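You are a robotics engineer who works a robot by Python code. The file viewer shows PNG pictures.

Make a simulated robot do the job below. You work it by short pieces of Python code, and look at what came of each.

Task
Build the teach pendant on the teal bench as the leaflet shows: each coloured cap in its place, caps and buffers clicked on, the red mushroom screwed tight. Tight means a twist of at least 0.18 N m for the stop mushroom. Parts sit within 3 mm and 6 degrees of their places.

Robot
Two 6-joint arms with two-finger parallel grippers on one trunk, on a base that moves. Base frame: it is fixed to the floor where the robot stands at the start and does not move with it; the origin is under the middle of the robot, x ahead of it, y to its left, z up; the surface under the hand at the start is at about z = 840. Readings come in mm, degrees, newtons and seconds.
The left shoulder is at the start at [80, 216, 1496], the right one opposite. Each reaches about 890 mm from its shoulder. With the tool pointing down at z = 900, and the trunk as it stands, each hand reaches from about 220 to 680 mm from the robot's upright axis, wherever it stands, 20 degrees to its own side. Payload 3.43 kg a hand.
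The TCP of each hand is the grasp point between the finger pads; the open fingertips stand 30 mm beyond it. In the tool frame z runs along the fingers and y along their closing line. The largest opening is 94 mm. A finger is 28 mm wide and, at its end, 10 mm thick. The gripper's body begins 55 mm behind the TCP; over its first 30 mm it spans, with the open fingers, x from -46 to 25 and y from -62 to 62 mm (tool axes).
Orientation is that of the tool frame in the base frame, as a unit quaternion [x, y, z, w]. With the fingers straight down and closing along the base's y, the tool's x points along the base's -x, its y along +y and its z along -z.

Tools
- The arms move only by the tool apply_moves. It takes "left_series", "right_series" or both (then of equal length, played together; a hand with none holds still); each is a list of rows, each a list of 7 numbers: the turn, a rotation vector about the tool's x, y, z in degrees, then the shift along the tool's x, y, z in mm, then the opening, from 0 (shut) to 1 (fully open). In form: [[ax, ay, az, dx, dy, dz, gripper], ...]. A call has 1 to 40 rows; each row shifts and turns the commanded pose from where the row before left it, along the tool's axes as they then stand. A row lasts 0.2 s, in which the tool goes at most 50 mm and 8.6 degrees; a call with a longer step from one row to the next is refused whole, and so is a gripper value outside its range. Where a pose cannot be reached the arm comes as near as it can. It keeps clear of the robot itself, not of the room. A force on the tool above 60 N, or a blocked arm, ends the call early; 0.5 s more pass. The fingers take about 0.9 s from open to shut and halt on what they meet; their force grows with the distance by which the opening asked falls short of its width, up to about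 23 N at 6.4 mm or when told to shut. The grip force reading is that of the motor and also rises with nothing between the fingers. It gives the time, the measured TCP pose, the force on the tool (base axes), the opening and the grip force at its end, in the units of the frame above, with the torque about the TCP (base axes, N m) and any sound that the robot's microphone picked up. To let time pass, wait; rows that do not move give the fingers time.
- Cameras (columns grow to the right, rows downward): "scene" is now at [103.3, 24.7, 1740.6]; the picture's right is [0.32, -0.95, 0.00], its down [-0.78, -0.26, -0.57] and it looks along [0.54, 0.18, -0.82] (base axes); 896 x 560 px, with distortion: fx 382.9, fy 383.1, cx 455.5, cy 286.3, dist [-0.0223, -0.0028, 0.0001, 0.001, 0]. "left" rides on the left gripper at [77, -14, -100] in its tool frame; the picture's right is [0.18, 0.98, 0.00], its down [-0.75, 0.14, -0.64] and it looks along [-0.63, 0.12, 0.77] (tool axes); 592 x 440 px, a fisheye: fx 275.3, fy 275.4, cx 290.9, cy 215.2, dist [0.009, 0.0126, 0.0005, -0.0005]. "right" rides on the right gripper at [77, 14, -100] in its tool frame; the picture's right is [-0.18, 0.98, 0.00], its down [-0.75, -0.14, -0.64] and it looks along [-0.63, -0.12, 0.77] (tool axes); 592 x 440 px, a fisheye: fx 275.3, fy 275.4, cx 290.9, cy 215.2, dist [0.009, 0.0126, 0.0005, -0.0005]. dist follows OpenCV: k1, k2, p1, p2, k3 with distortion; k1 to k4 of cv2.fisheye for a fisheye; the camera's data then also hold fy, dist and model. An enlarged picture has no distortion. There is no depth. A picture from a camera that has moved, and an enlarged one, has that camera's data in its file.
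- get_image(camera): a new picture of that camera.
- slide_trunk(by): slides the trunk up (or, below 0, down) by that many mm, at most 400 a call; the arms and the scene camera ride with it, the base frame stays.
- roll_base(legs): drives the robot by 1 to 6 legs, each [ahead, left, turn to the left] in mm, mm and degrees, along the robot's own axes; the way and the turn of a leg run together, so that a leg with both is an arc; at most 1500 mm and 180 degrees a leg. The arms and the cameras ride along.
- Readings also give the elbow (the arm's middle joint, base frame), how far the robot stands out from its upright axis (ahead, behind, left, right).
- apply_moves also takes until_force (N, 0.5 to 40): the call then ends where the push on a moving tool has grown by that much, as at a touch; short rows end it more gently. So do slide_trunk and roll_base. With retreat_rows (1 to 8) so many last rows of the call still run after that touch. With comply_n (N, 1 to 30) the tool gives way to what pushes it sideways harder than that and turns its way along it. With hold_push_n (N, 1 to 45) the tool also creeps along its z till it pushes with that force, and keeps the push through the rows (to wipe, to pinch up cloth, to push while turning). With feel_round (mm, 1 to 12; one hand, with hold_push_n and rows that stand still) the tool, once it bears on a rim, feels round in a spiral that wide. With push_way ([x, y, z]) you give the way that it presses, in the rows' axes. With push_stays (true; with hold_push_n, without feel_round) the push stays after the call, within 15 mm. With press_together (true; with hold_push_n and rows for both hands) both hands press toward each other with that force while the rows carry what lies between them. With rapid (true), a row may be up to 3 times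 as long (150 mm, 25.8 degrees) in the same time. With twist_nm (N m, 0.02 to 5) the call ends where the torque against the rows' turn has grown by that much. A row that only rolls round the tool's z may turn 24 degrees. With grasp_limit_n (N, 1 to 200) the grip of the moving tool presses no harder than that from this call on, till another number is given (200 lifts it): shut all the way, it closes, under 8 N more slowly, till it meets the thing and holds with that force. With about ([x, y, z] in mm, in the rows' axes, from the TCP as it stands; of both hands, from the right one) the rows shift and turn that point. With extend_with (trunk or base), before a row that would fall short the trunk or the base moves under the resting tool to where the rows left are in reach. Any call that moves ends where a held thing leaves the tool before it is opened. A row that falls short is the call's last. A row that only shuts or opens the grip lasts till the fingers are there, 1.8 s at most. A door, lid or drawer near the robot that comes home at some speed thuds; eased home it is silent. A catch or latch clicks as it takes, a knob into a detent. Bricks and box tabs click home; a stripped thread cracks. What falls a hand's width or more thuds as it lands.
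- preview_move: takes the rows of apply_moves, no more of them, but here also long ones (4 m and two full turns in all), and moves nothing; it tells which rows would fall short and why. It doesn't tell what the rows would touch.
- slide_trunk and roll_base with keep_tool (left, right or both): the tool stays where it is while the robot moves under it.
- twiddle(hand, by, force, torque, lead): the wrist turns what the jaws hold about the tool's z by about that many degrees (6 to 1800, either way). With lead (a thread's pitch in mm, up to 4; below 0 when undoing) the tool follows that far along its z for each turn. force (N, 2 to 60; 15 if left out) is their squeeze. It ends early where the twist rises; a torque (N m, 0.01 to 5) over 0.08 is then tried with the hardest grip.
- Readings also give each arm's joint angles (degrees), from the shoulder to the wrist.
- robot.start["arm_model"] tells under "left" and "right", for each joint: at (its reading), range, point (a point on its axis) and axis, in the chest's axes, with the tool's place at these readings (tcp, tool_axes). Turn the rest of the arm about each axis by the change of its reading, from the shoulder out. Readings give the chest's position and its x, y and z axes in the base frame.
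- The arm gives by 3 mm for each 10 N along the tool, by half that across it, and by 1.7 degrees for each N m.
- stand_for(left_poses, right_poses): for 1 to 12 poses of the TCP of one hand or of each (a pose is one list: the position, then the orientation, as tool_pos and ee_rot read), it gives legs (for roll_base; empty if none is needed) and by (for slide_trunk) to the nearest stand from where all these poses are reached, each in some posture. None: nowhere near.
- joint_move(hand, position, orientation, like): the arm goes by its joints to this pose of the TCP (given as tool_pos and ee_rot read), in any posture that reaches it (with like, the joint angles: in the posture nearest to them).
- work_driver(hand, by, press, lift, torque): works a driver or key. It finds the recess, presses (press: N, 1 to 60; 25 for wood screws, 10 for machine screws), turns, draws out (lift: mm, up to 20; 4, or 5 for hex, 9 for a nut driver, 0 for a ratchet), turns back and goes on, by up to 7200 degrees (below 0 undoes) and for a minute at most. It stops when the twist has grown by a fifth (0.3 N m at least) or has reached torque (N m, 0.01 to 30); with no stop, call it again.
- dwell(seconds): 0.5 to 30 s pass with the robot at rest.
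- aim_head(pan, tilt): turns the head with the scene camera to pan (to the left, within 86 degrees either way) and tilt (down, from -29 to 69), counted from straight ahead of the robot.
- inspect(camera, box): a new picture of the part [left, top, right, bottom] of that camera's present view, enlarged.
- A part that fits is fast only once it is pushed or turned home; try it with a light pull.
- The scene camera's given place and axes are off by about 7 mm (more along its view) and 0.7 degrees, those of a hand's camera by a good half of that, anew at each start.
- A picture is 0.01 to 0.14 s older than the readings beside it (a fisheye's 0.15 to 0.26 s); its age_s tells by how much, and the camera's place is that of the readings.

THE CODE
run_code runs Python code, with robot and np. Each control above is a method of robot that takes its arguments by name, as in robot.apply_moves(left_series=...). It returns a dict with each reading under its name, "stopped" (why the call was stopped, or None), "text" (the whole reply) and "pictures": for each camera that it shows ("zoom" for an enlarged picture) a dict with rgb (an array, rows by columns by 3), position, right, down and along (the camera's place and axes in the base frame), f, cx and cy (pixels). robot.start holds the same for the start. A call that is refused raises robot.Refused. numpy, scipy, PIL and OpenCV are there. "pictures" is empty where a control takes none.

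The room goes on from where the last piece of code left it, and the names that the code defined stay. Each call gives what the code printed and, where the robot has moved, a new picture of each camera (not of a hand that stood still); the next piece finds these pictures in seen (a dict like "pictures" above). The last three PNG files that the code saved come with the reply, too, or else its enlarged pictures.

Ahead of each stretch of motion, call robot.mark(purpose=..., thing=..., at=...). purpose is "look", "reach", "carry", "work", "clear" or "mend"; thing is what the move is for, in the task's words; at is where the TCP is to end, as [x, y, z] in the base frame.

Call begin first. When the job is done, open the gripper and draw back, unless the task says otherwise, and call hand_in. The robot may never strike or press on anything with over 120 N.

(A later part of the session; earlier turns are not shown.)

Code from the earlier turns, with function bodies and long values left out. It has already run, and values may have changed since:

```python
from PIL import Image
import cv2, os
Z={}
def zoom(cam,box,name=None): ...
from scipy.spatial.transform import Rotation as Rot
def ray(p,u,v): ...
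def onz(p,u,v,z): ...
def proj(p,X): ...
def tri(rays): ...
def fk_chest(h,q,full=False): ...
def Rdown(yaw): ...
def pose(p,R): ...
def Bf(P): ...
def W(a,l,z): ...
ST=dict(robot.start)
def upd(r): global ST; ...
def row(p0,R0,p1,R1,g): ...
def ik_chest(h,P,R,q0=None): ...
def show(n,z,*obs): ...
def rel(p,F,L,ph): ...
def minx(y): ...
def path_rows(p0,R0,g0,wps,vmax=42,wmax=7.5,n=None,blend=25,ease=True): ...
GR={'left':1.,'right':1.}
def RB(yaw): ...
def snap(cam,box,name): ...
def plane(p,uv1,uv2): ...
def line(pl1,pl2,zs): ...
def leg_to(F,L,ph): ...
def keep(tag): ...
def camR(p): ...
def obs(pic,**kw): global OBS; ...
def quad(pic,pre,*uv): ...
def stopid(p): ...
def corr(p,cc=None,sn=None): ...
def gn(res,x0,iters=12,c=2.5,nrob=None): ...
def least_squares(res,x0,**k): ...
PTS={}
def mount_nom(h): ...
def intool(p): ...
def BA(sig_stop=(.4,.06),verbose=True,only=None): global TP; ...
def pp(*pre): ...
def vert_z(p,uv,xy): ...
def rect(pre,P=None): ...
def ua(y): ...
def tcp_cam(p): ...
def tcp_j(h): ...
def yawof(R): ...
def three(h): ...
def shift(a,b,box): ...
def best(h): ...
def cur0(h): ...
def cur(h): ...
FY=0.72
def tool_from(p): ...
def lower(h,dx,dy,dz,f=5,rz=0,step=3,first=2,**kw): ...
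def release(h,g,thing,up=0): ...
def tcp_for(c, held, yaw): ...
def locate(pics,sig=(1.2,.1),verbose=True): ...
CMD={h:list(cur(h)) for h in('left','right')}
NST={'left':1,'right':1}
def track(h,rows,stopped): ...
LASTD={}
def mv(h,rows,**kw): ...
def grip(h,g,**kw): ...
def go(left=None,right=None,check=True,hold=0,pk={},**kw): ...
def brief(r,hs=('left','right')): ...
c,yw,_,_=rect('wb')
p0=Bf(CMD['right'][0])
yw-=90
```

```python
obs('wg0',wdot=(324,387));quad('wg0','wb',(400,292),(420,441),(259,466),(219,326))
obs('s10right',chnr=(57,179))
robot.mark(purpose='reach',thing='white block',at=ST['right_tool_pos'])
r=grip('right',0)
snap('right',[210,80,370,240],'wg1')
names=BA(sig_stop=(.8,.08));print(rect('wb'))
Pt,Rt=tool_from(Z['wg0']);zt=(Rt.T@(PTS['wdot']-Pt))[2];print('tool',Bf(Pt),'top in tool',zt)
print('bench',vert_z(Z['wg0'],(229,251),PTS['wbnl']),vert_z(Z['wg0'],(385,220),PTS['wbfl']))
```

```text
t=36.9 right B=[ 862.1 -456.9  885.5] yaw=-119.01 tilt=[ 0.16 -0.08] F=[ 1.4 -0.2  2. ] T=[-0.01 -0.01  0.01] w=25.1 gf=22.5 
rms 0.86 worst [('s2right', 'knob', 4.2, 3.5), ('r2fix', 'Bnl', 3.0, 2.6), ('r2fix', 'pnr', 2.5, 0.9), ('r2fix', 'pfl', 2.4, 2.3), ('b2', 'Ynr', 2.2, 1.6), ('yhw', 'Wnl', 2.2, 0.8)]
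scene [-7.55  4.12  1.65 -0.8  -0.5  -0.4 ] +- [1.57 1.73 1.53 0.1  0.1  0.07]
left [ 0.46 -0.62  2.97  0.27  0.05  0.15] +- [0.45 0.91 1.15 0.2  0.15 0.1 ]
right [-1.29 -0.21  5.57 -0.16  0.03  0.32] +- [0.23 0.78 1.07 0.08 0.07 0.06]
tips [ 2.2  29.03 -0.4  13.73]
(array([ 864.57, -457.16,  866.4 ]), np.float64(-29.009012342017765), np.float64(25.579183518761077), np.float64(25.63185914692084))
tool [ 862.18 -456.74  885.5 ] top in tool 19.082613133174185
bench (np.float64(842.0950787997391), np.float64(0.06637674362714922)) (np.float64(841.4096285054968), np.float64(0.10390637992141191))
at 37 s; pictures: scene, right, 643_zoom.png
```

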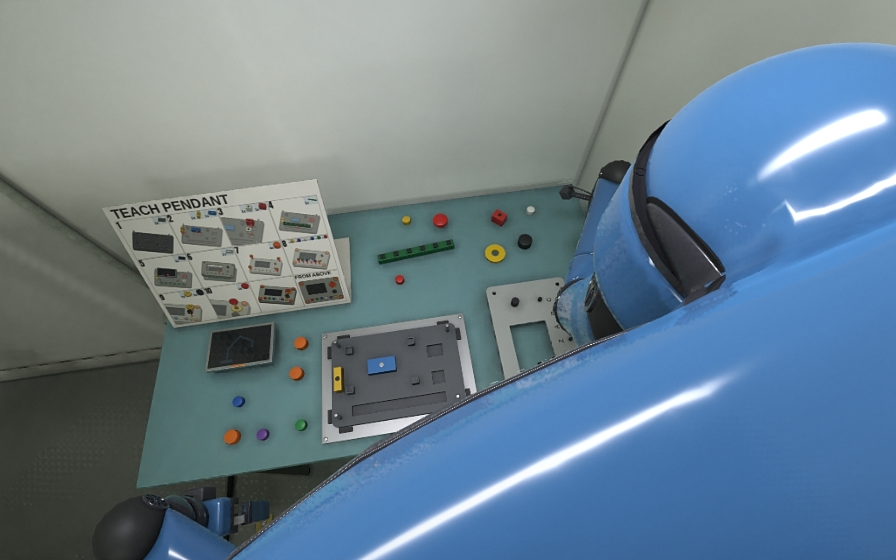

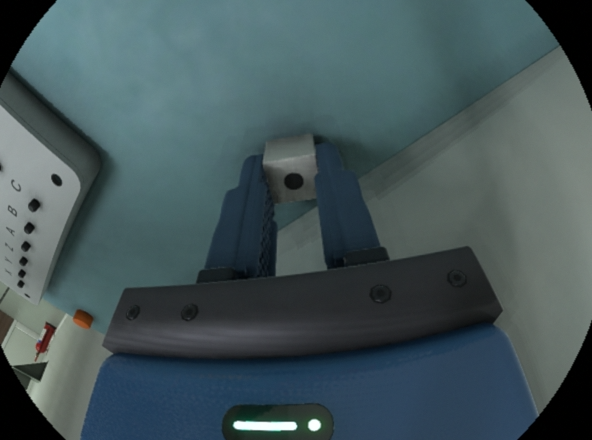

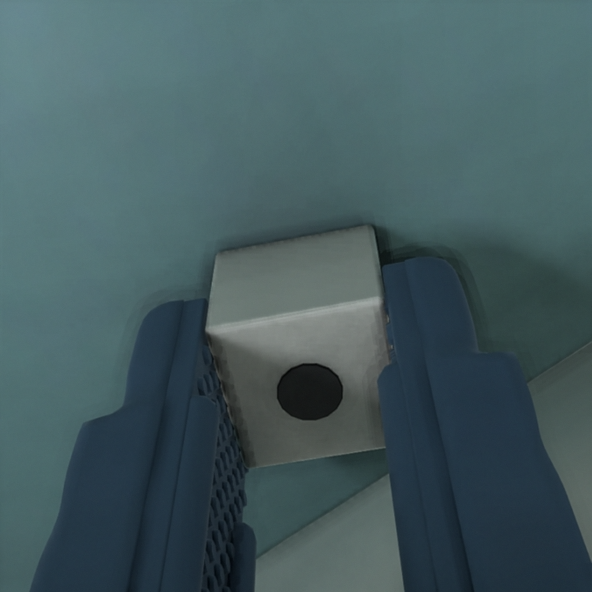

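```python
q=intool(Z['wg1']);HELD=onz(q,310,391,zt);print(HELD,onz(q,216,253,43.8),onz(q,371,223,43.8),rect('W'))
yw=FY-90;t=tcp_for(rect('W')[0],HELD,yw);p0=Bf(CMD['right'][0])
robot.mark(purpose='carry',thing='white block',at=W(t[0],t[1],910).tolist())
r=go(right=[(W(p0[0],p0[1],955),RB(-119),0),(W(t[0],t[1],955),RB(yw),0),(W(t[0],t[1],910),RB(yw),0)],pk=dict(vmax=40,blend=30))
print(t)
```

```text
[ 0.25 -0.03 19.08] [ 13.4 -12.8  43.8] [13.61 12.62 43.8 ] (array([574.58, -46.77, 860.48]), np.float64(0.5936623591700314), np.float64(26.99011977897513), np.float64(26.49104234026837))
t=40.9 right B=[576.6 -47.4 910.1] yaw=-89.39 tilt=[-0.   -0.14] F=[-0.9  0.  -0.3] T=[-0.02 -0.02 -0.03] w=25.1 gf=23.0 
 miss {'right': (array([ 2. , -0.4,  0.1]), array([ 0.01, -0.14,  0.11]))}
[574.61 -47.02 860.48]
at 41 s; pictures: scene, right
```

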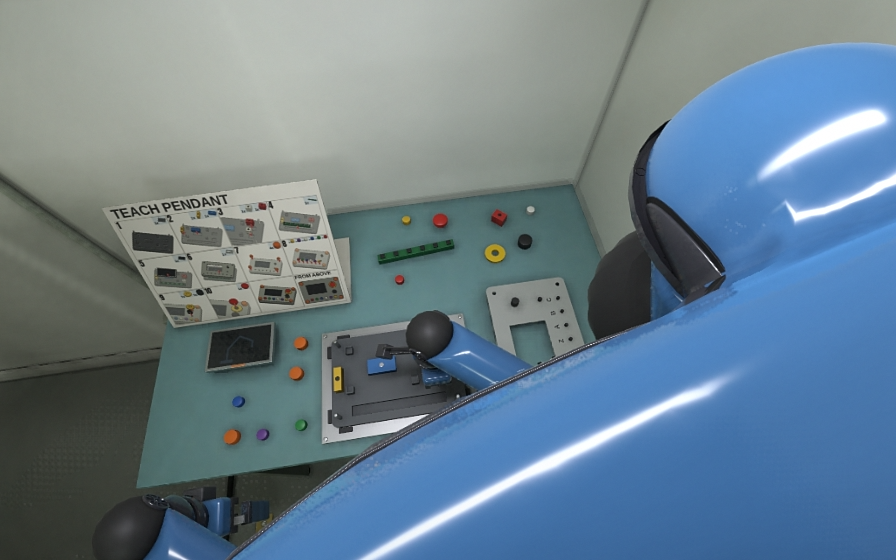

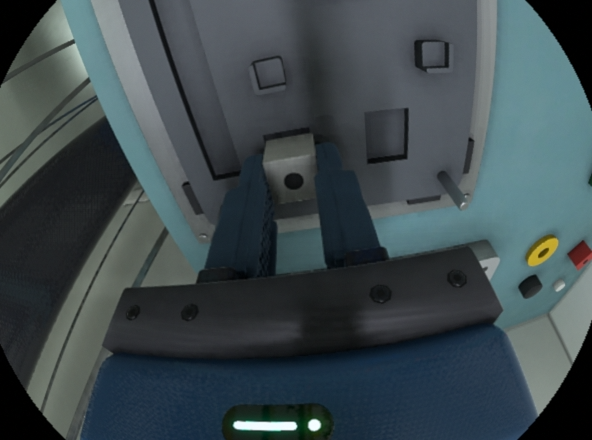

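```python
keep('s11');snap('right',[210,70,370,230],'wh');snap('right',[90,0,510,280],'whw')
```

```text
at 41 s; pictures: 648_zoom.png, 649_zoom.png
```

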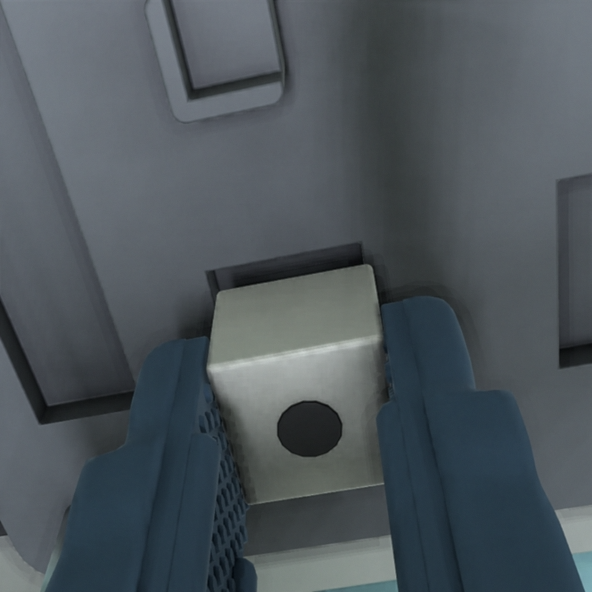

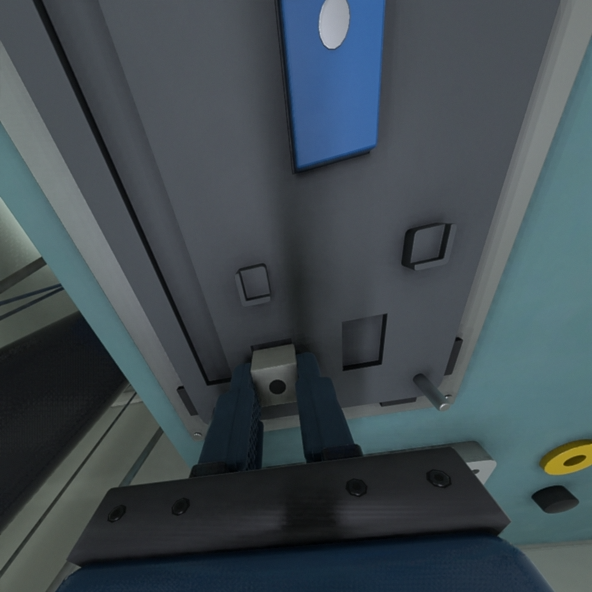

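```python
obs('wh',Wnl=(205,271),Wfl=(361,241),Rnl=(557,180),Rnr=(559,367),Snr=(40,424))
obs('whw',Rfl=(387,313),Rfr=(382,364),Bnr=(294,173),s3=(197,435),s2=(448,398),pfr=(443,407))
Pt,Rt=locate(['wh','whw']);print(Bf(Pt),yawof(Rt))
for n in('Wnl','Wfl','Wfr','Wnr'): print(n,Rt.T@(PTS[n]-Pt))
q=intool(Z['wh']);zr=(Rt.T@(PTS['Wnl']-Pt))[2]
print('pocket by picture',onz(q,205,271,zr),onz(q,361,241,zr))
print('block bottom',onz(q,217,292,43.8),onz(q,371,263,43.8),'top',onz(q,310,428,19.1))
```

```text
locate [ 0.36  1.11 -3.35 -0.01  0.04  0.  ] rms 1.0 worst ('whw', 's3') 1.6
[576.57 -46.8  913.77] -89.36329749899592
Wnl [ 13.54 -15.42  53.25]
Wfl [13.31 11.51 53.24]
Wfr [-13.    11.58  53.33]
Wnr [-13.13 -15.47  53.35]
pocket by picture [ 13.52 -15.57  53.25] [13.62 11.71 53.25]
block bottom [ 13.47 -12.8   43.8 ] [13.55 12.8  43.8 ] top [ 0.32  0.03 19.1 ]
at 41 s; pictures: none, as the robot has not moved
```

```python
print(Bf(tcp_cam(Z['wh'])[0]))
robot.mark(purpose='carry',thing='white block',at=W(574.6,-47,897).tolist())
r=lower('right',-.2,-1.8,19,f=4,first=2)
snap('right',[210,70,370,230],'wh2')
```

```text
[575.9  -47.97 910.48]
t=42.2 right B=[575.  -46.8 904.5] yaw=-89.40 tilt=[-0.01 -0.3 ] F=[ 0.6 -1.2 -0.1] T=[-0.06 -0.01  0.  ] w=25.1 gf=22.6 stopped in row 4 (right hand): the force on the tool changed by as much as was asked; the commanded pose now lies on the row's line, as far along as the tool got
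at 42 s; pictures: scene, right, 651_zoom.png
```

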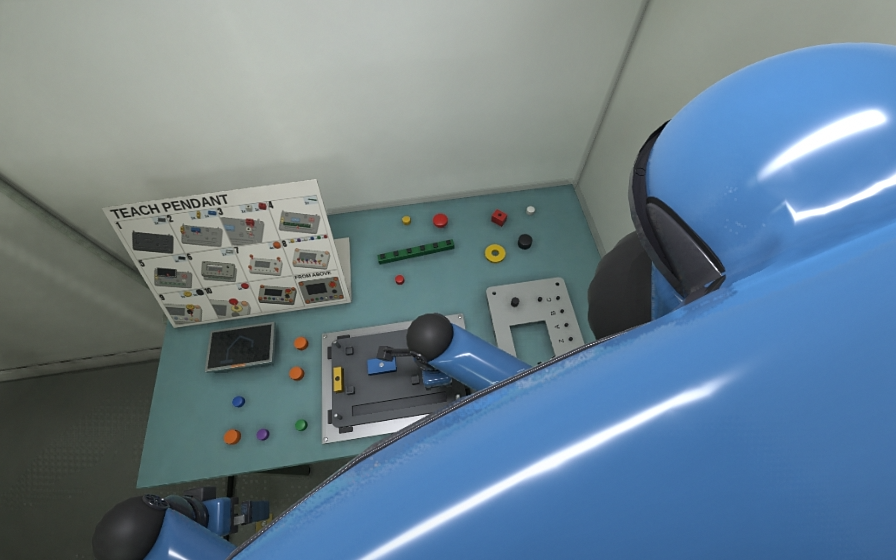

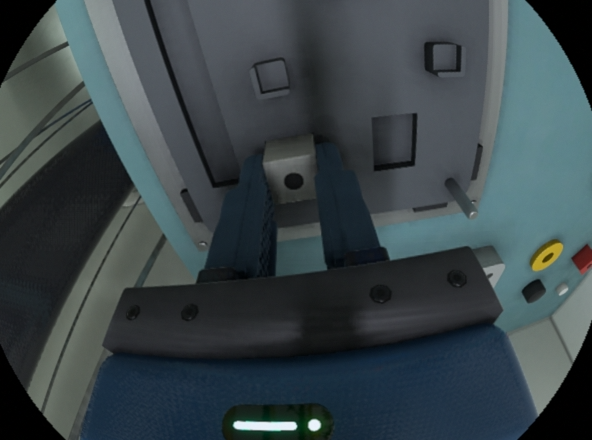

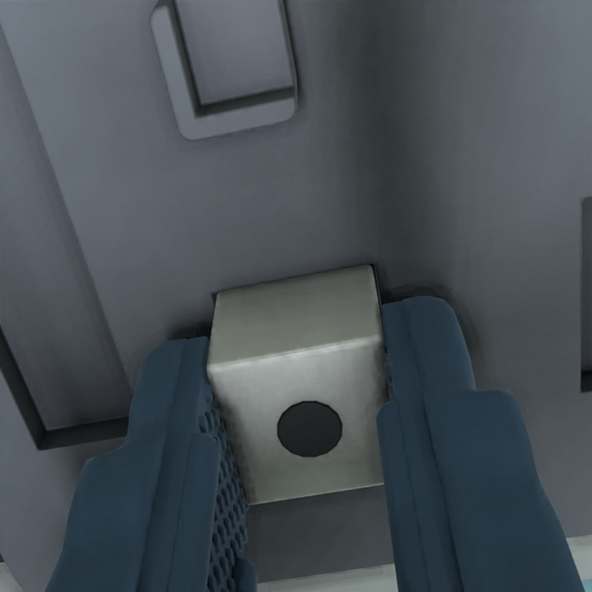

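```python
keep('s12');snap('right',[340,20,500,180],'wh2b');snap('right',[165,160,325,320],'wh2c')
def overlay(k,names=None,pts=None,fn='ov.png',scale=1.5,polys=()):
    p=corr(Z[k]);im=cv2.resize(np.ascontiguousarray(Z[k]['rgb']),None,fx=scale,fy=scale,interpolation=cv2.INTER_CUBIC)
    im=np.clip(255*(im/255.)**.7,0,255).astype(np.uint8)
    for n in (names or []):
        u=(proj(p,PTS[n])[0]+.5)*scale-.5
        if 0<u[0]<im.shape[1] and 0<u[1]<im.shape[0]: cv2.drawMarker(im,tuple(map(int,u.round())),(255,0,0),cv2.MARKER_CROSS,8,1);cv2.putText(im,n,(int(u[0])+4,int(u[1])-4),0,.4,(255,255,0),1)
    for P in polys:
        u=(proj(p,P)+.5)*scale-.5;cv2.polylines(im,[(u*16).round().astype(np.int32)],True,(0,255,0),1,cv2.LINE_AA,4)
    Image.fromarray(im).save(fn)
obs('wh2',Wnl=(211,293),Wfl=(376,263),Rnl=(582,198),Rnr=(581,392),Snr=(38,449))
obs('s12right',Rfl=(417,113),Rfr=(415,166),s3=(203,245),pfr=(472,215))
Pt,Rt=locate(['wh2','s12right']);print(Bf(Pt),yawof(Rt),Bf(cur('right')[0]))
for n in('Wnl','Wfl','Wfr','Wnr'): print(n,Rt.T@(PTS[n]-Pt))
```

```text
locate [-0.32 -0.66  0.71  0.01  0.01 -0.01] rms 0.83 worst ('wh2', 'Rnr') 1.1
[574.68 -46.53 904.81] -89.32369747520649 [575.03 -46.83 904.52]
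Wnl [ 13.36 -13.63  44.21]
Wfl [13.11 13.3  44.27]
Wfr [-13.2   13.35  44.43]
Wnr [-13.31 -13.7   44.39]
at 42 s; pictures: 653_zoom.png, 654_zoom.png
```

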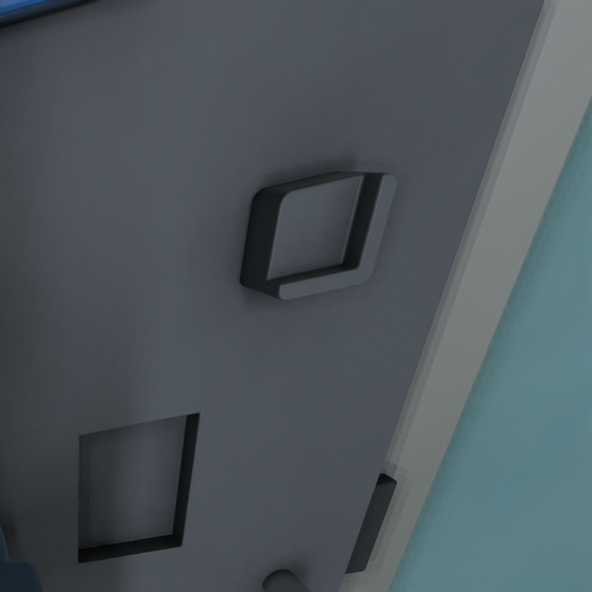

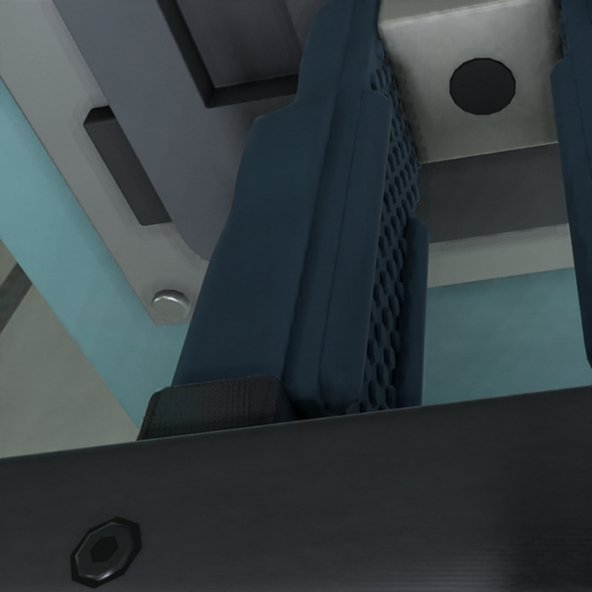

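```python
robot.mark(purpose='carry',thing='white block',at=W(574.7,-47.4,899).tolist())
r=mv('right',[[0,0,0,-.8,-.1,-.3,0],[0,0,0,0,0,1,0],[0,0,0,0,0,2.5,0],[0,0,0,0,0,2.5,0],[0,0,0,0,0,2.5,0]],until_force=5)
snap('right',[210,70,370,230],'wh3')
```

```text
t=44.0 right B=[573.7 -47.7 897.6] yaw=-89.39 tilt=[-0.04 -0.19] F=[-0.1 -0.3  0.6] T=[-0.02 -0.07 -0.03] w=25.1 gf=23.1 stopped in row 5 (right hand): the force on the tool changed by as much as was asked; the commanded pose now lies on the row's line, as far along as the tool got
at 44 s; pictures: scene, right, 656_zoom.png
```

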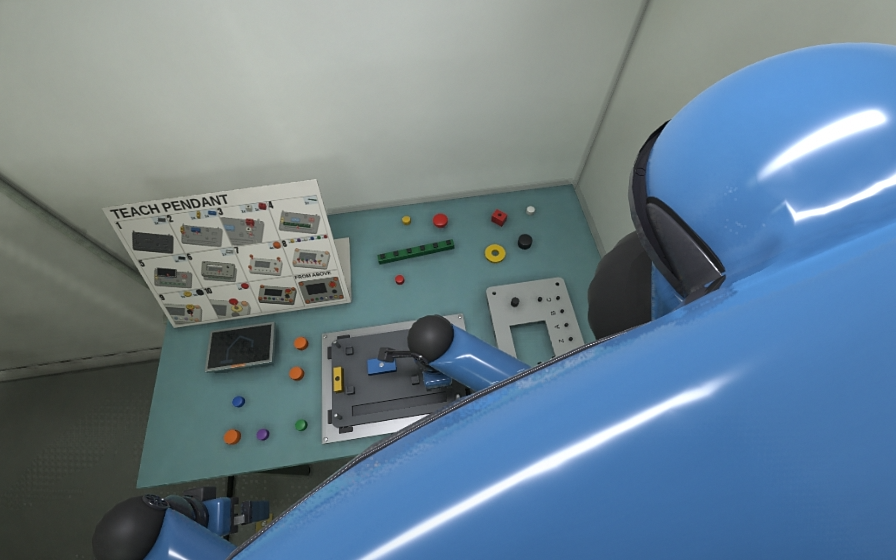

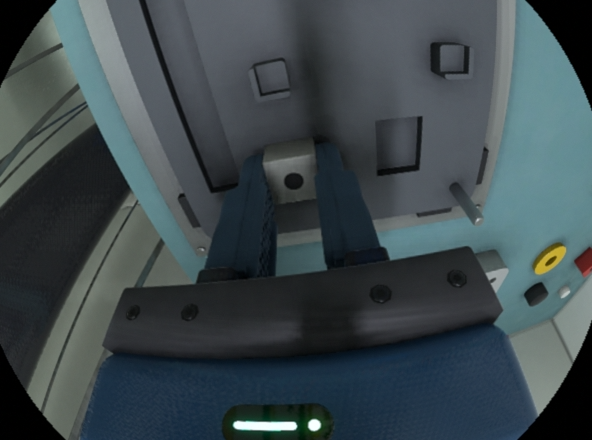

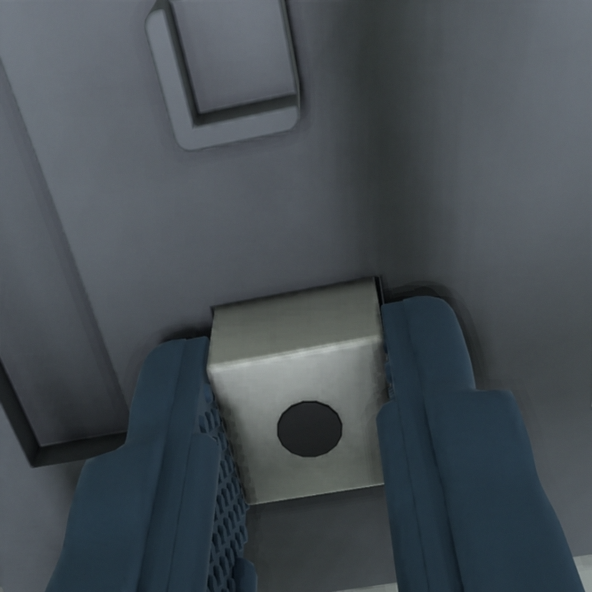

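```python
release('right',.4,'white block')
c,yw,_,_=rect('rb');p0=Bf(CMD['right'][0]);yw-=90
robot.mark(purpose='reach',thing='red block',at=W(c[0],c[1],884).tolist())
r=go(right=[(W(p0[0],p0[1],950),RB(FY-90),.4),(W(c[0],c[1],940),RB(yw),.55),(W(c[0],c[1],884),RB(yw),.55)],pk=dict(vmax=42,wmax=8,blend=28))
print(c,yw)
```

```text
t=44.8 right B=[573.7 -47.6 897.5] yaw=-89.39 tilt=[ 0.03 -0.19] F=[ 0.5 -0.5  0.2] T=[-0.04  0.01 -0.02] w=37.8 gf=0.1 
t=48.6 right B=[ 975.7 -259.4  884.6] yaw=-131.64 tilt=[ 0.12 -0.19] F=[ 0.5  0.4 -0.1] T=[ 0.    0.01 -0.01] w=52.1 gf=0.1 
 miss {'right': (array([-0.1, -1.1,  0.6]), array([-0.22, -0.06,  0.16]))}
[ 975.78 -258.3   866.5 ] -131.4740210307059
at 49 s; pictures: scene, right
```

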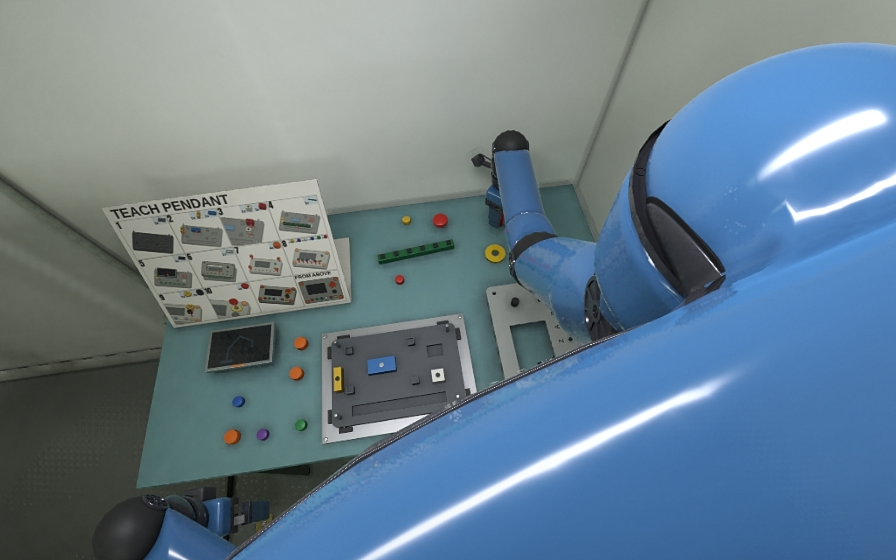

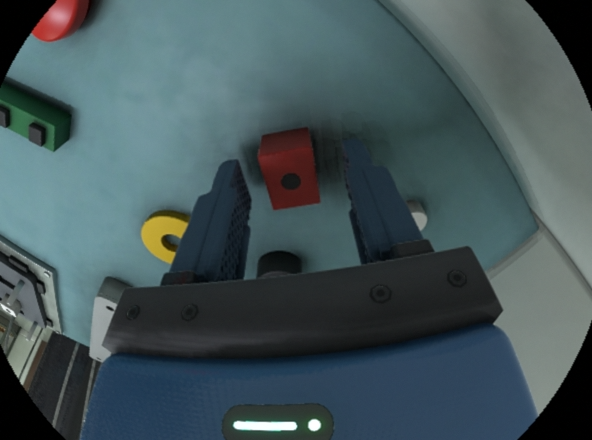

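```python
keep('s13');snap('right',[210,80,370,240],'rg0')
```

```text
at 49 s; pictures: 662_zoom.png
```

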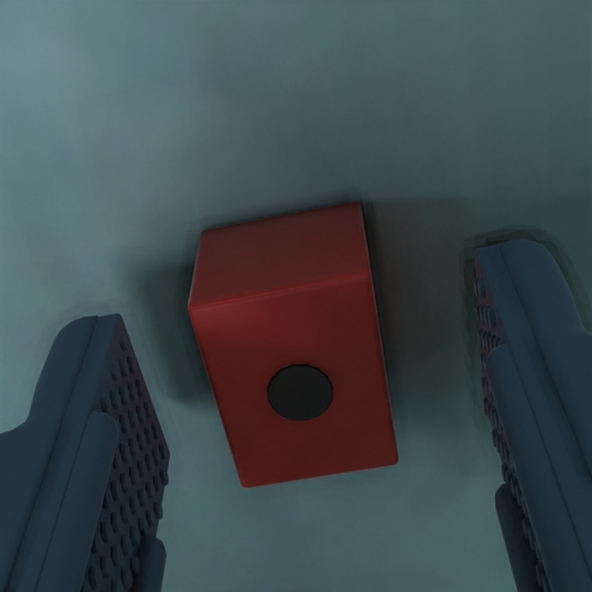

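```python
obs('rg0',rdot=(300,392));quad('rg0','rb',(371,272),(398,463),(243,488),(188,307))
obs('s13right',k6=(36,134),bcBR=(538,229))
snap('right',[0,60,110,170],'st13')
robot.mark(purpose='reach',thing='red block',at=ST['right_tool_pos'])
r=grip('right',0)
snap('right',[210,80,370,240],'rg1')
names=BA(sig_stop=(1.1,.08));print(rect('rb'))
Pt,Rt=tool_from(Z['rg0']);zt=(Rt.T@(PTS['rdot']-Pt))[2];print('tool',Bf(Pt),'top in tool',zt)
print('bench',vert_z(Z['rg0'],(202,231),PTS['rbnl']),vert_z(Z['rg0'],(361,203),PTS['rbfl']))
```

```text
t=49.8 right B=[ 975.6 -258.8  885.5] yaw=-131.59 tilt=[ 0.13 -0.19] F=[-0.2 -1.2  0.9] T=[0.05 0.05 0.  ] w=24.8 gf=22.9 
rms 0.86 worst [('s2right', 'knob', 4.1, 3.4), ('r2fix', 'Bnl', 3.0, 2.6), ('r2fix', 'pnr', 2.5, 0.9), ('b2', 'Rfl', 2.4, 1.5), ('r2fix', 'pfl', 2.4, 2.2), ('yhw', 'Wnl', 2.3, 0.9)]
scene [-6.46  4.68  1.01 -0.77 -0.56 -0.39] +- [1.61 1.78 1.64 0.1  0.1  0.07]
left [ 0.41 -0.76  2.27  0.19  0.06  0.14] +- [0.47 0.92 1.13 0.21 0.15 0.1 ]
right [-1.32 -0.22  4.81 -0.19  0.05  0.31] +- [0.23 0.78 1.05 0.08 0.07 0.06]
tips [ 2.74 29.15 -0.42 13.81]
(array([ 975.6 , -258.15,  867.25]), np.float64(-41.60965105097533), np.float64(25.635765413719145), np.float64(33.40171593817111))
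tool [ 976.1  -259.49  886.36] top in tool 19.04328806109571
bench (np.float64(841.7948113266075), np.float64(0.11542308358103401)) (np.float64(843.2386224125154), np.float64(0.09954173819656674))
at 50 s; pictures: scene, right, 663_zoom.png, 665_zoom.png
```

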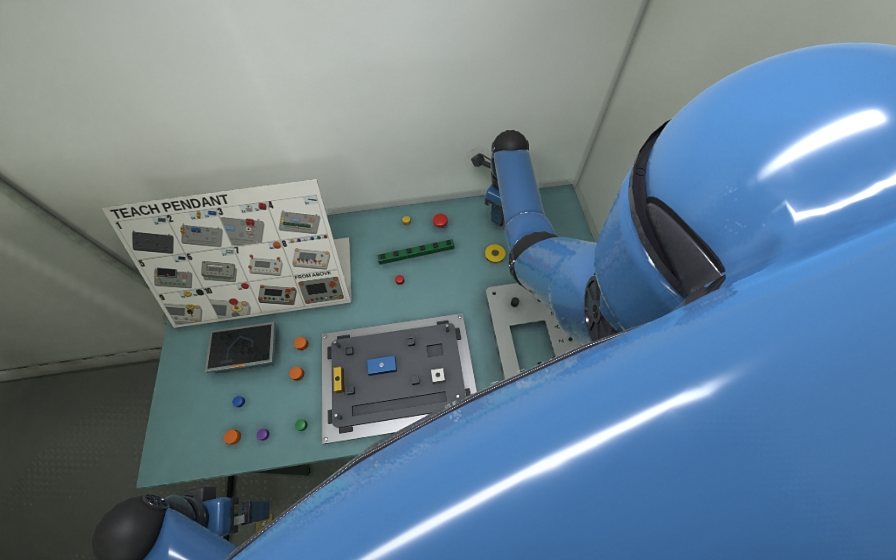

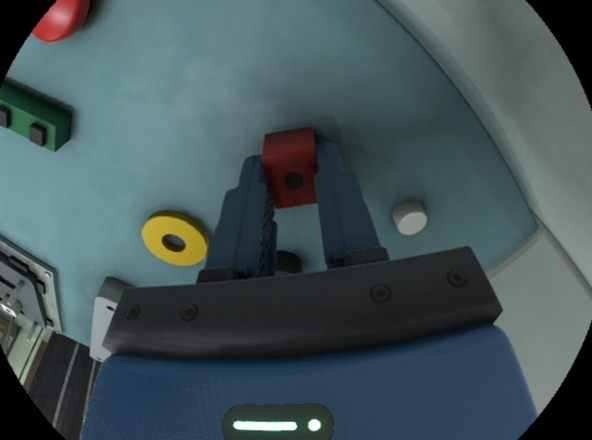

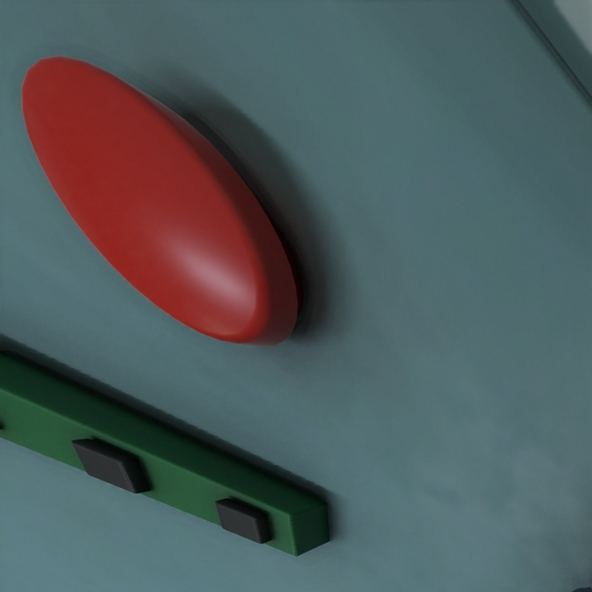

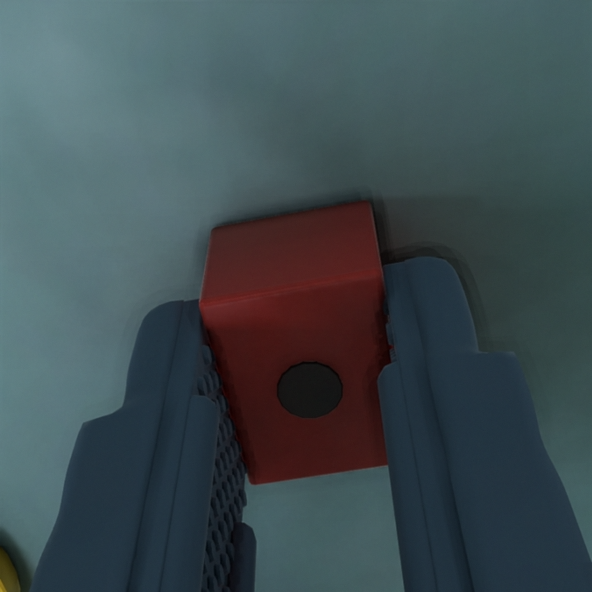

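```python
keep('s14');obs('st13',k6=(238,519),stfr=(291,513),stnr=(298,556));obs('s14right',wcap=(411,222),ring=(171,241))
q=intool(Z['rg1']);HELD=onz(q,310,390,zt);print(HELD,onz(q,212,228,43.8),onz(q,370,200,43.8),rect('R'))
yw=FY-90;t=tcp_for(rect('R')[0],HELD,yw);p0=Bf(CMD['right'][0])
robot.mark(purpose='carry',thing='red block',at=W(t[0],t[1],910).tolist())
r=go(right=[(W(p0[0],p0[1],958),RB(-131),0),(W(t[0],t[1],958),RB(yw),0),(W(t[0],t[1],910),RB(yw),0)],pk=dict(vmax=40,blend=28))
print(t)
```

```text
[ 0.49  0.05 19.04] [ 17.79 -12.4   43.8 ] [17.52 13.09 43.8 ] (array([634.42, -46.29, 860.68]), np.float64(0.741127498465259), np.float64(27.024323370358797), np.float64(34.85807669820491))
t=53.5 right B=[637.1 -45.7 910.2] yaw=-89.16 tilt=[ 0.03 -0.04] F=[ 0.1 -0.8 -0.4] T=[ 0.01  0.01 -0.04] w=24.8 gf=22.8 
 miss {'right': (array([2.7, 1.1, 0.2]), array([-0.03, -0.04, -0.12]))}
[634.38 -46.78 860.68]
at 53 s; pictures: scene, right
```

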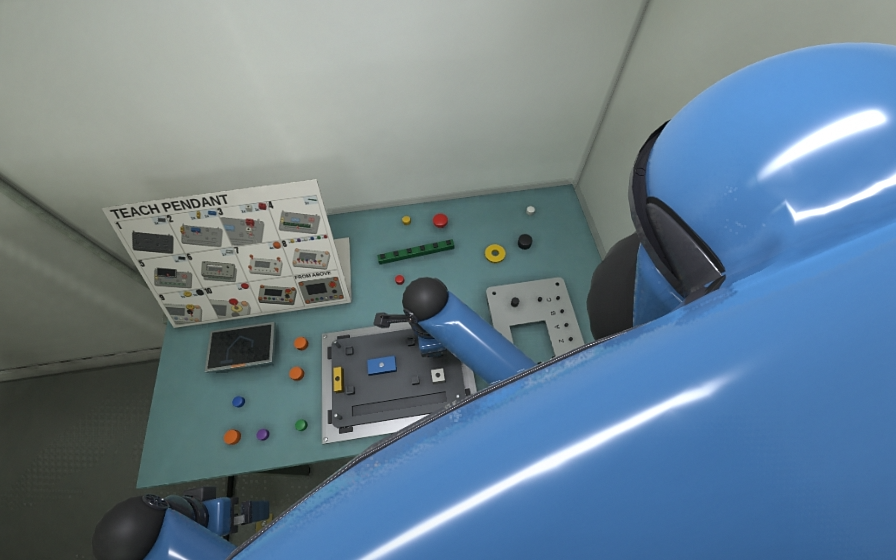

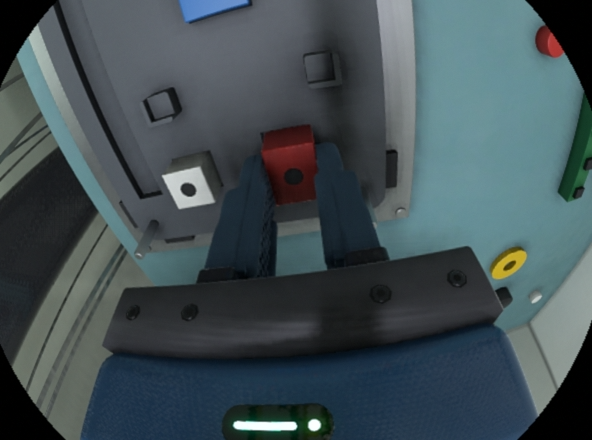

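```python
keep('s15');snap('right',[210,60,370,220],'rh');snap('right',[100,10,460,280],'rhw')
```

```text
at 53 s; pictures: 670_zoom.png, 671_zoom.png
```

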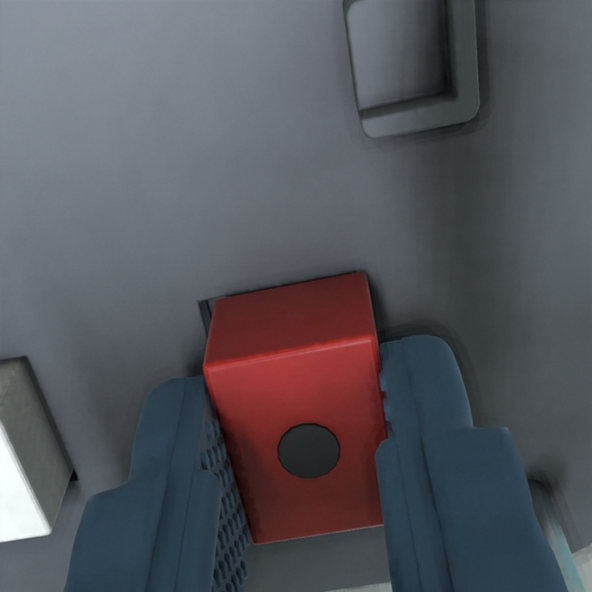

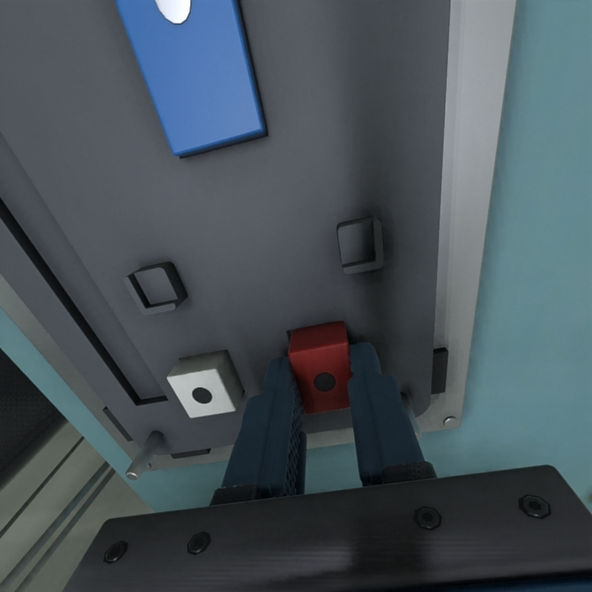

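```python
obs('rh',Rnl=(198,302),Wfl=(26,355),Wfr=(78,479))
obs('rhw',Bnr=(181,158),Bfr=(268,136),Snr=(137,405),Sfr=(168,400),s2=(449,421),pnr=(132,476),s3=(153,467))
Pt,Rt=locate(['rh','rhw']);print(Bf(Pt),yawof(Rt))
for n in('Rnl','Rfl','Rfr','Rnr'): print(n,Rt.T@(PTS[n]-Pt))
q=intool(Z['rh']);zr=(Rt.T@(PTS['Rnl']-Pt))[2]
print('pocket by picture',onz(q,198,302,zr))
def fitbox(k,dims,pts,x0=(0,0,19,0,0,0),sig=(5,1,3,1,1,3)):
    """pose in the tool frame of a box (top centre); pts: ((sx,sy,top=0/bottom=1),uv)"""
    q=intool(Z[k])
    def res(x):
        R=Rot.from_rotvec(np.radians(x[3:])).as_matrix()
        P=np.array([R@(np.array(s)*[dims[0]/2,dims[1]/2,dims[2]])+x[:3] for s,_ in pts])
        return np.r_[(proj(q,P)-np.array([u for _,u in pts])).ravel()/1.2,(x-x0)/np.array(sig)]
    s=gn(res,np.array(x0,float),nrob=2*len(pts));x=s.x;R=Rot.from_rotvec(np.radians(x[3:])).as_matrix()
    print(k,'box',x,'bottom centre',x[:3]+R@[0,0,dims[2]],'rms',np.sqrt(np.mean(s.fun[:-6]**2)).round(2));return x
D=(33.4,25.5,24.7)
fitbox('rg1',D,[((0,0,0),(310,390)),((1,-1,0),(198,305)),((1,1,0),(383,270)),((-1,-1,0),(251,485)),((1,-1,1),(212,228)),((1,1,1),(370,200))],sig=(5,1,3,1,5,3))
fitbox('rh',D,[((0,0,0),(309,451)),((1,-1,0),(203,367)),((1,1,0),(378,335)),((-1,-1,0),(253,545)),((1,-1,1),(216,299)),((1,1,1),(365,271))],sig=(5,1,3,1,5,3))
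```

```text
locate [-0.15  0.23 -1.08  0.02  0.01  0.02] rms 2.75 worst ('rhw', 's3') 8.2
[636.96 -44.99 911.54] -89.06985147562378
Rnl [ 16.31 -16.18  50.83]
Rfl [16.01 10.89 50.88]
Rfr [-18.74  10.81  50.87]
Rnr [-18.66 -16.16  50.83]
pocket by picture [ 16.39 -16.21  50.83]
rg1 box [ 1.14  0.24 18.31 -0.14  0.57  0.32] bottom centre [ 1.38  0.3  43.  ] rms 0.87
rh box [ 1.55  0.27 21.56  0.16 -0.5   0.25] bottom centre [ 1.33  0.2  46.26] rms 0.64
at 53 s; pictures: none, as the robot has not moved
```

```python
obs('rhw',s3=None)
robot.mark(purpose='carry',thing='red block',at=W(634.4,-47.6,900).tolist())
r=lower('right',-2.6,-2.85,14,f=4,first=.5,rz=.2)
snap('right',[210,60,370,220],'rh2')
```

```text
t=54.7 right B=[633.4 -48.6 908.5] yaw=-89.16 tilt=[ 0.03 -0.04] F=[-0.5  0.5 -0.5] T=[ 0.   -0.02  0.01] w=24.8 gf=22.8 stopped in row 4 (right hand): the force on the tool changed by as much as was asked; the commanded pose now lies on the row's line, as far along as the tool got
at 55 s; pictures: scene, right, 673_zoom.png
```

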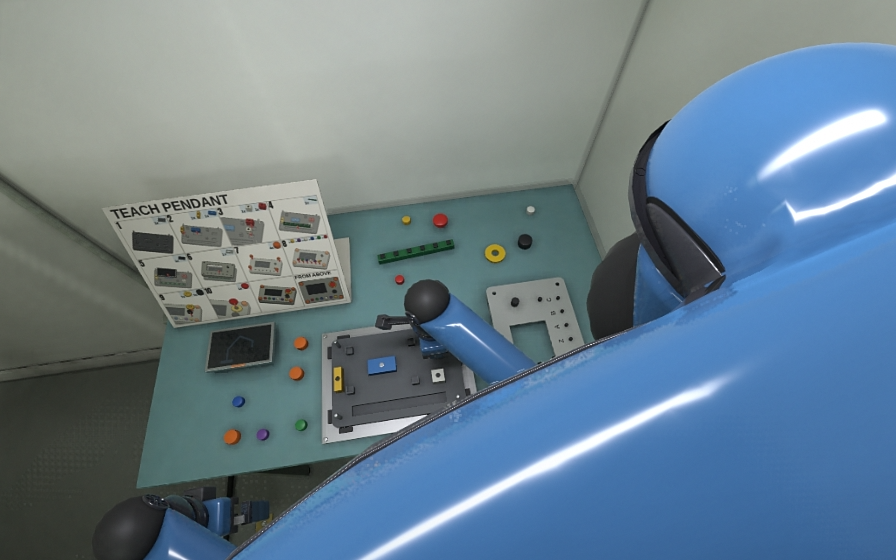

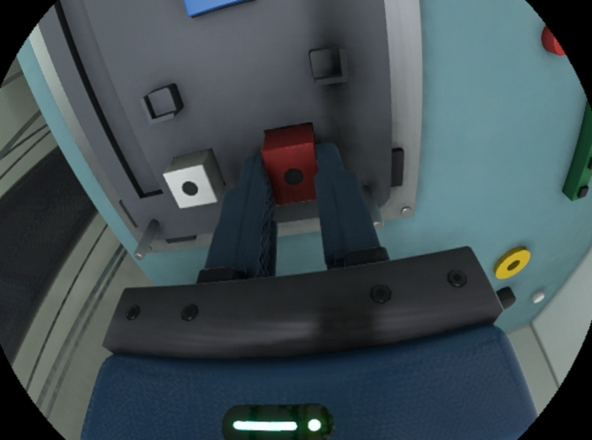

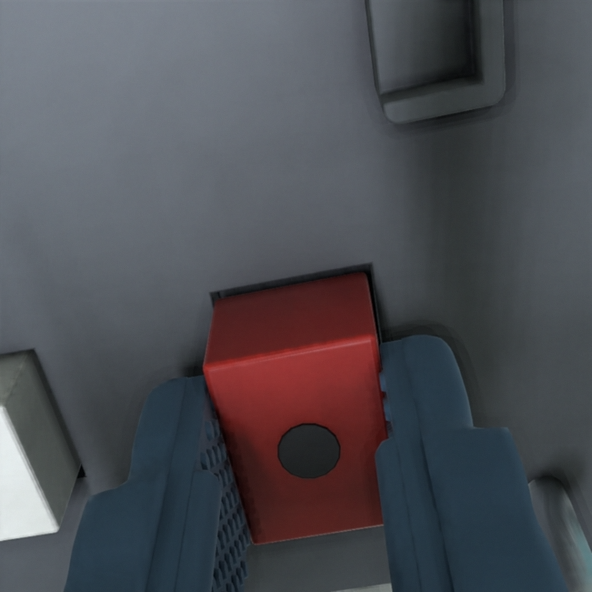

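```python
q=intool(Z['rh2']);print(onz(q,210,293,46.5),onz(q,372,263,46.5),onz(q,216,299,46.3),onz(q,365,271,46.3))
robot.mark(purpose='carry',thing='red block',at=W(634,-47.6,901).tolist())
r=mv('right',[[0,0,0,.7,0,-.3,0],[0,0,0,0,0,1,0],[0,0,0,0,0,2.5,0],[0,0,0,0,0,2.5,0],[0,0,0,0,0,2.5,0],[0,0,0,0,0,1.5,0]],until_force=5)
snap('right',[210,60,370,220],'rh3')
```

```text
[ 19.22 -13.01  46.5 ] [19.09 14.12 46.5 ] [ 18.11 -12.25  46.3 ] [18.08 12.82 46.3 ]
t=56.0 right B=[633.  -47.9 908.4] yaw=-89.35 tilt=[0.19 0.1 ] F=[ 1.9 -0.5  0.9] T=[ 0.01 -0.05 -0.02] w=24.8 gf=23.6 stopped in row 4 (right hand): the force on the tool changed by as much as was asked; the commanded pose now lies on the row's line, as far along as the tool got
at 56 s; pictures: scene, 676_zoom.png
```

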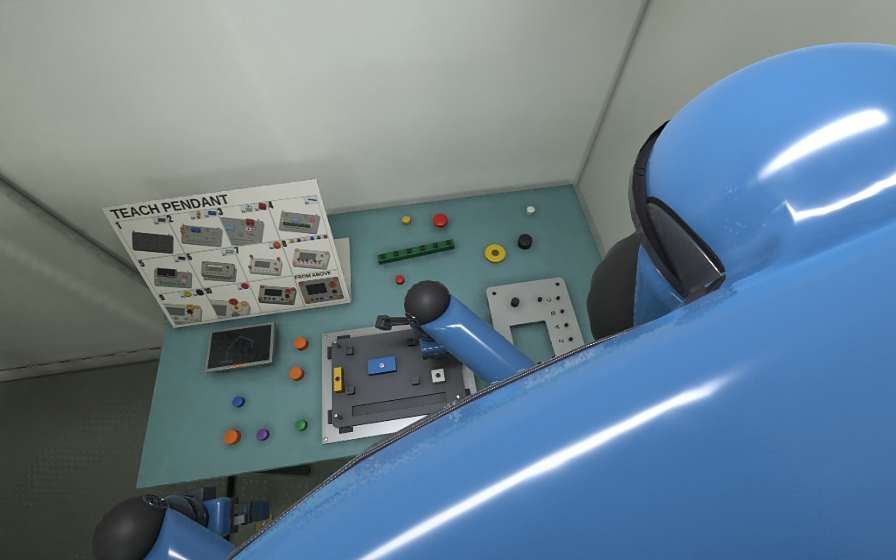

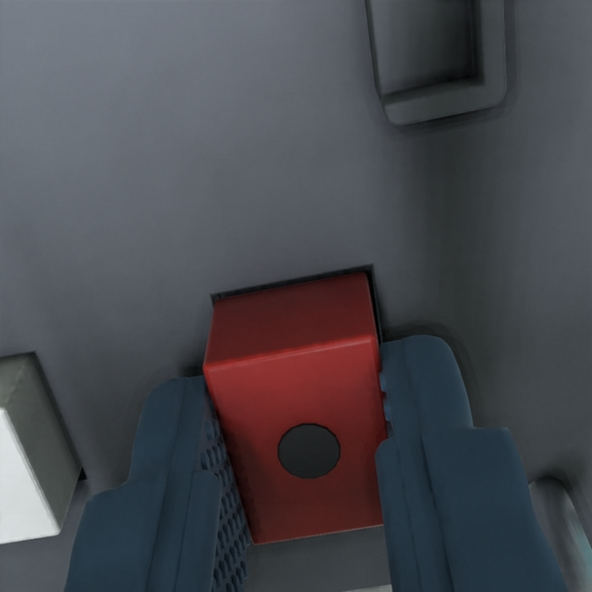

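```python
robot.mark(purpose='carry',thing='red block',at=W(634,-47.6,901).tolist())
r=mv('right',[[0,0,0,.45,.6,-.5,0],[0,0,0,0,0,1,0],[0,0,0,0,0,2.5,0],[0,0,0,0,0,2.5,0],[0,0,0,0,0,2.5,0],[0,0,0,0,0,2,0]],until_force=6)
snap('right',[210,60,370,220],'rh4')
```

```text
t=57.9 right B=[633.3 -47.8 902.5] yaw=-89.34 tilt=[0.16 0.14] F=[ 0.8 -0.6  0.7] T=[ 0.03 -0.03  0.02] w=24.8 gf=23.4 stopped in row 6 (right hand): the force on the tool changed by as much as was asked; the commanded pose now lies on the row's line, as far along as the tool got
at 58 s; pictures: scene, right, 679_zoom.png
```

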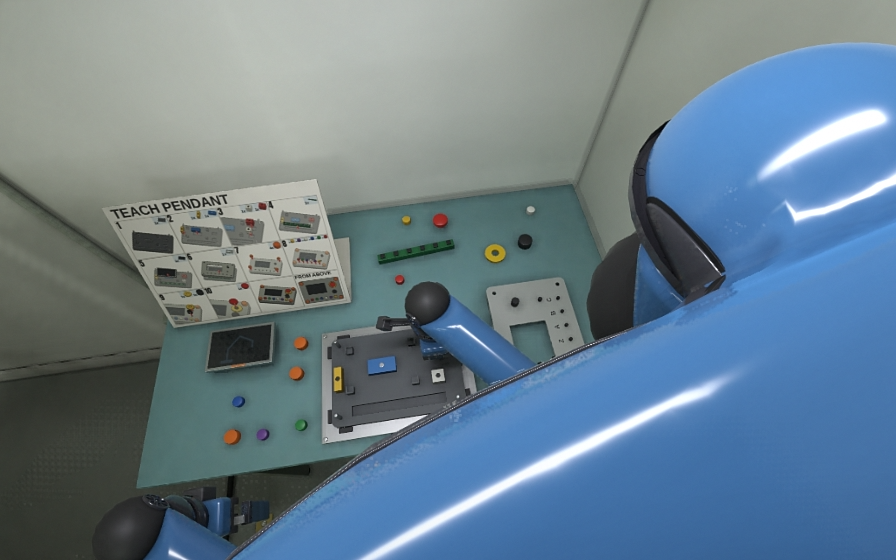

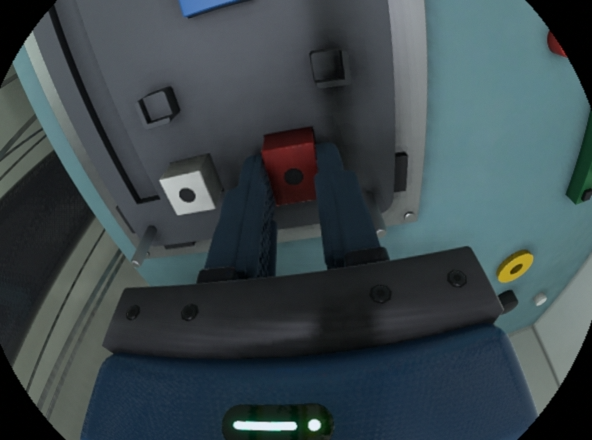

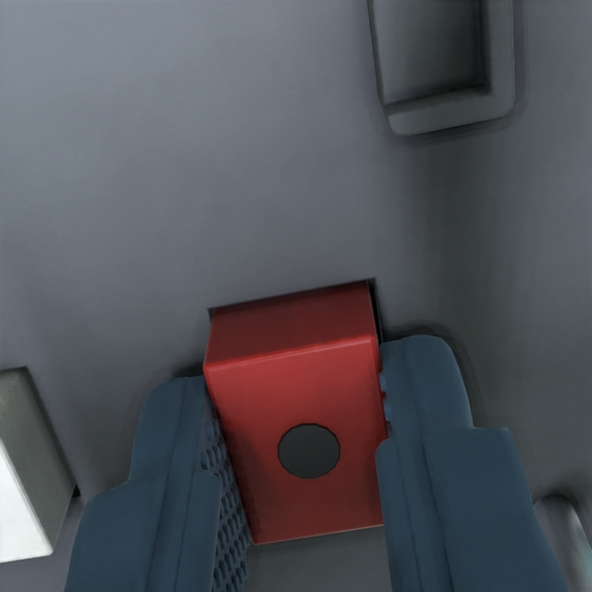

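```python
names=BA(sig_stop=(1.1,.08));print(rect('st'),rect('S'));pp('k')
def ik(h,P,R):
    C=np.array(ST['chest axes']).T;return ik_chest(h,C.T@(np.array(P)-ST['chest position']),C.T@R,ST[h+'_joint angles'])
s=rect('S')[0];print(ik('right',W(s[0],s[1],900),RB(FY-90)),ik('right',W(s[0],s[1],955),RB(FY-90)))
release('right',.4,'red block')
c,yw,_,_=rect('st');p0=Bf(CMD['right'][0]);yw-=90
robot.mark(purpose='reach',thing='green key strip',at=W(c[0],c[1],881).tolist())
r=go(right=[(W(p0[0],p0[1],950),RB(FY-90),.4),(W(c[0],c[1],935),RB(yw),.48),(W(c[0],c[1],881),RB(yw),.48)],pk=dict(vmax=40,wmax=8,blend=26))
```

```text
rms 0.89 worst [('s2right', 'knob', 4.1, 3.4), ('r2fix', 'Bnl', 2.9, 2.5), ('r2fix', 'pnr', 2.7, 1.0), ('b2', 'Rfl', 2.4, 1.6), ('yhw', 'Wnl', 2.4, 0.9), ('r2fix', 'pfl', 2.3, 2.2)]
scene [-6.23  4.69  0.83 -0.76 -0.58 -0.41] +- [1.58 1.75 1.61 0.1  0.1  0.07]
left [ 0.37 -0.7   2.38  0.2   0.07  0.14] +- [0.47 0.92 1.11 0.21 0.15 0.1 ]
right [-1.39 -0.21  4.92 -0.21  0.09  0.29] +- [0.22 0.78 1.02 0.08 0.06 0.06]
tips [ 2.68 29.13 -0.49 13.81]
(array([904.82, -29.08, 858.82]), np.float64(5.7232613879403855), np.float64(18.122960688815947), np.float64(195.3811044929051)) (array([530.19,  40.36, 860.48]), np.float64(0.8899331289010495), np.float64(20.816910157698263), np.float64(196.9187415426734))
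k1 [896.4  56.  863.3]; k2 [899.8  22.  863.3]; k3 [903.3 -11.7 863.3]; k4 [906.7 -45.4 863.3]; k5 [910.4 -79.2 863.3]; k6 [ 913.7 -113.2  863.3]; knob [ 896.  -310.2  857.9]; kstem [ 720.  -303.2  874.3]
(array([ -43.73,  -13.24,    0.  ,  113.73,   -0.01, -100.49,  162.35]), 2.8626217929744e-13) (array([ -43.73,  -11.85,    0.  ,  122.51,   -0.01, -110.66,  162.35]), 4.0990145251696054e-13)
t=58.6 right B=[632.6 -48.3 902.2] yaw=-89.34 tilt=[0.13 0.11] F=[ 0.1  0.1 -0.3] T=[ 0.01 -0.01  0.  ] w=37.9 gf=0.0 
t=61.5 right B=[904.7 -28.2 880.5] yaw=-84.41 tilt=[-0.16  0.16] F=[-0.3  0.6  0.9] T=[-0.02  0.02  0.01] w=45.3 gf=0.0 
 miss {'right': (array([-0.1,  0.9, -0.5]), array([0.14, 0.17, 0.13]))}
at 61 s; pictures: scene, right
```

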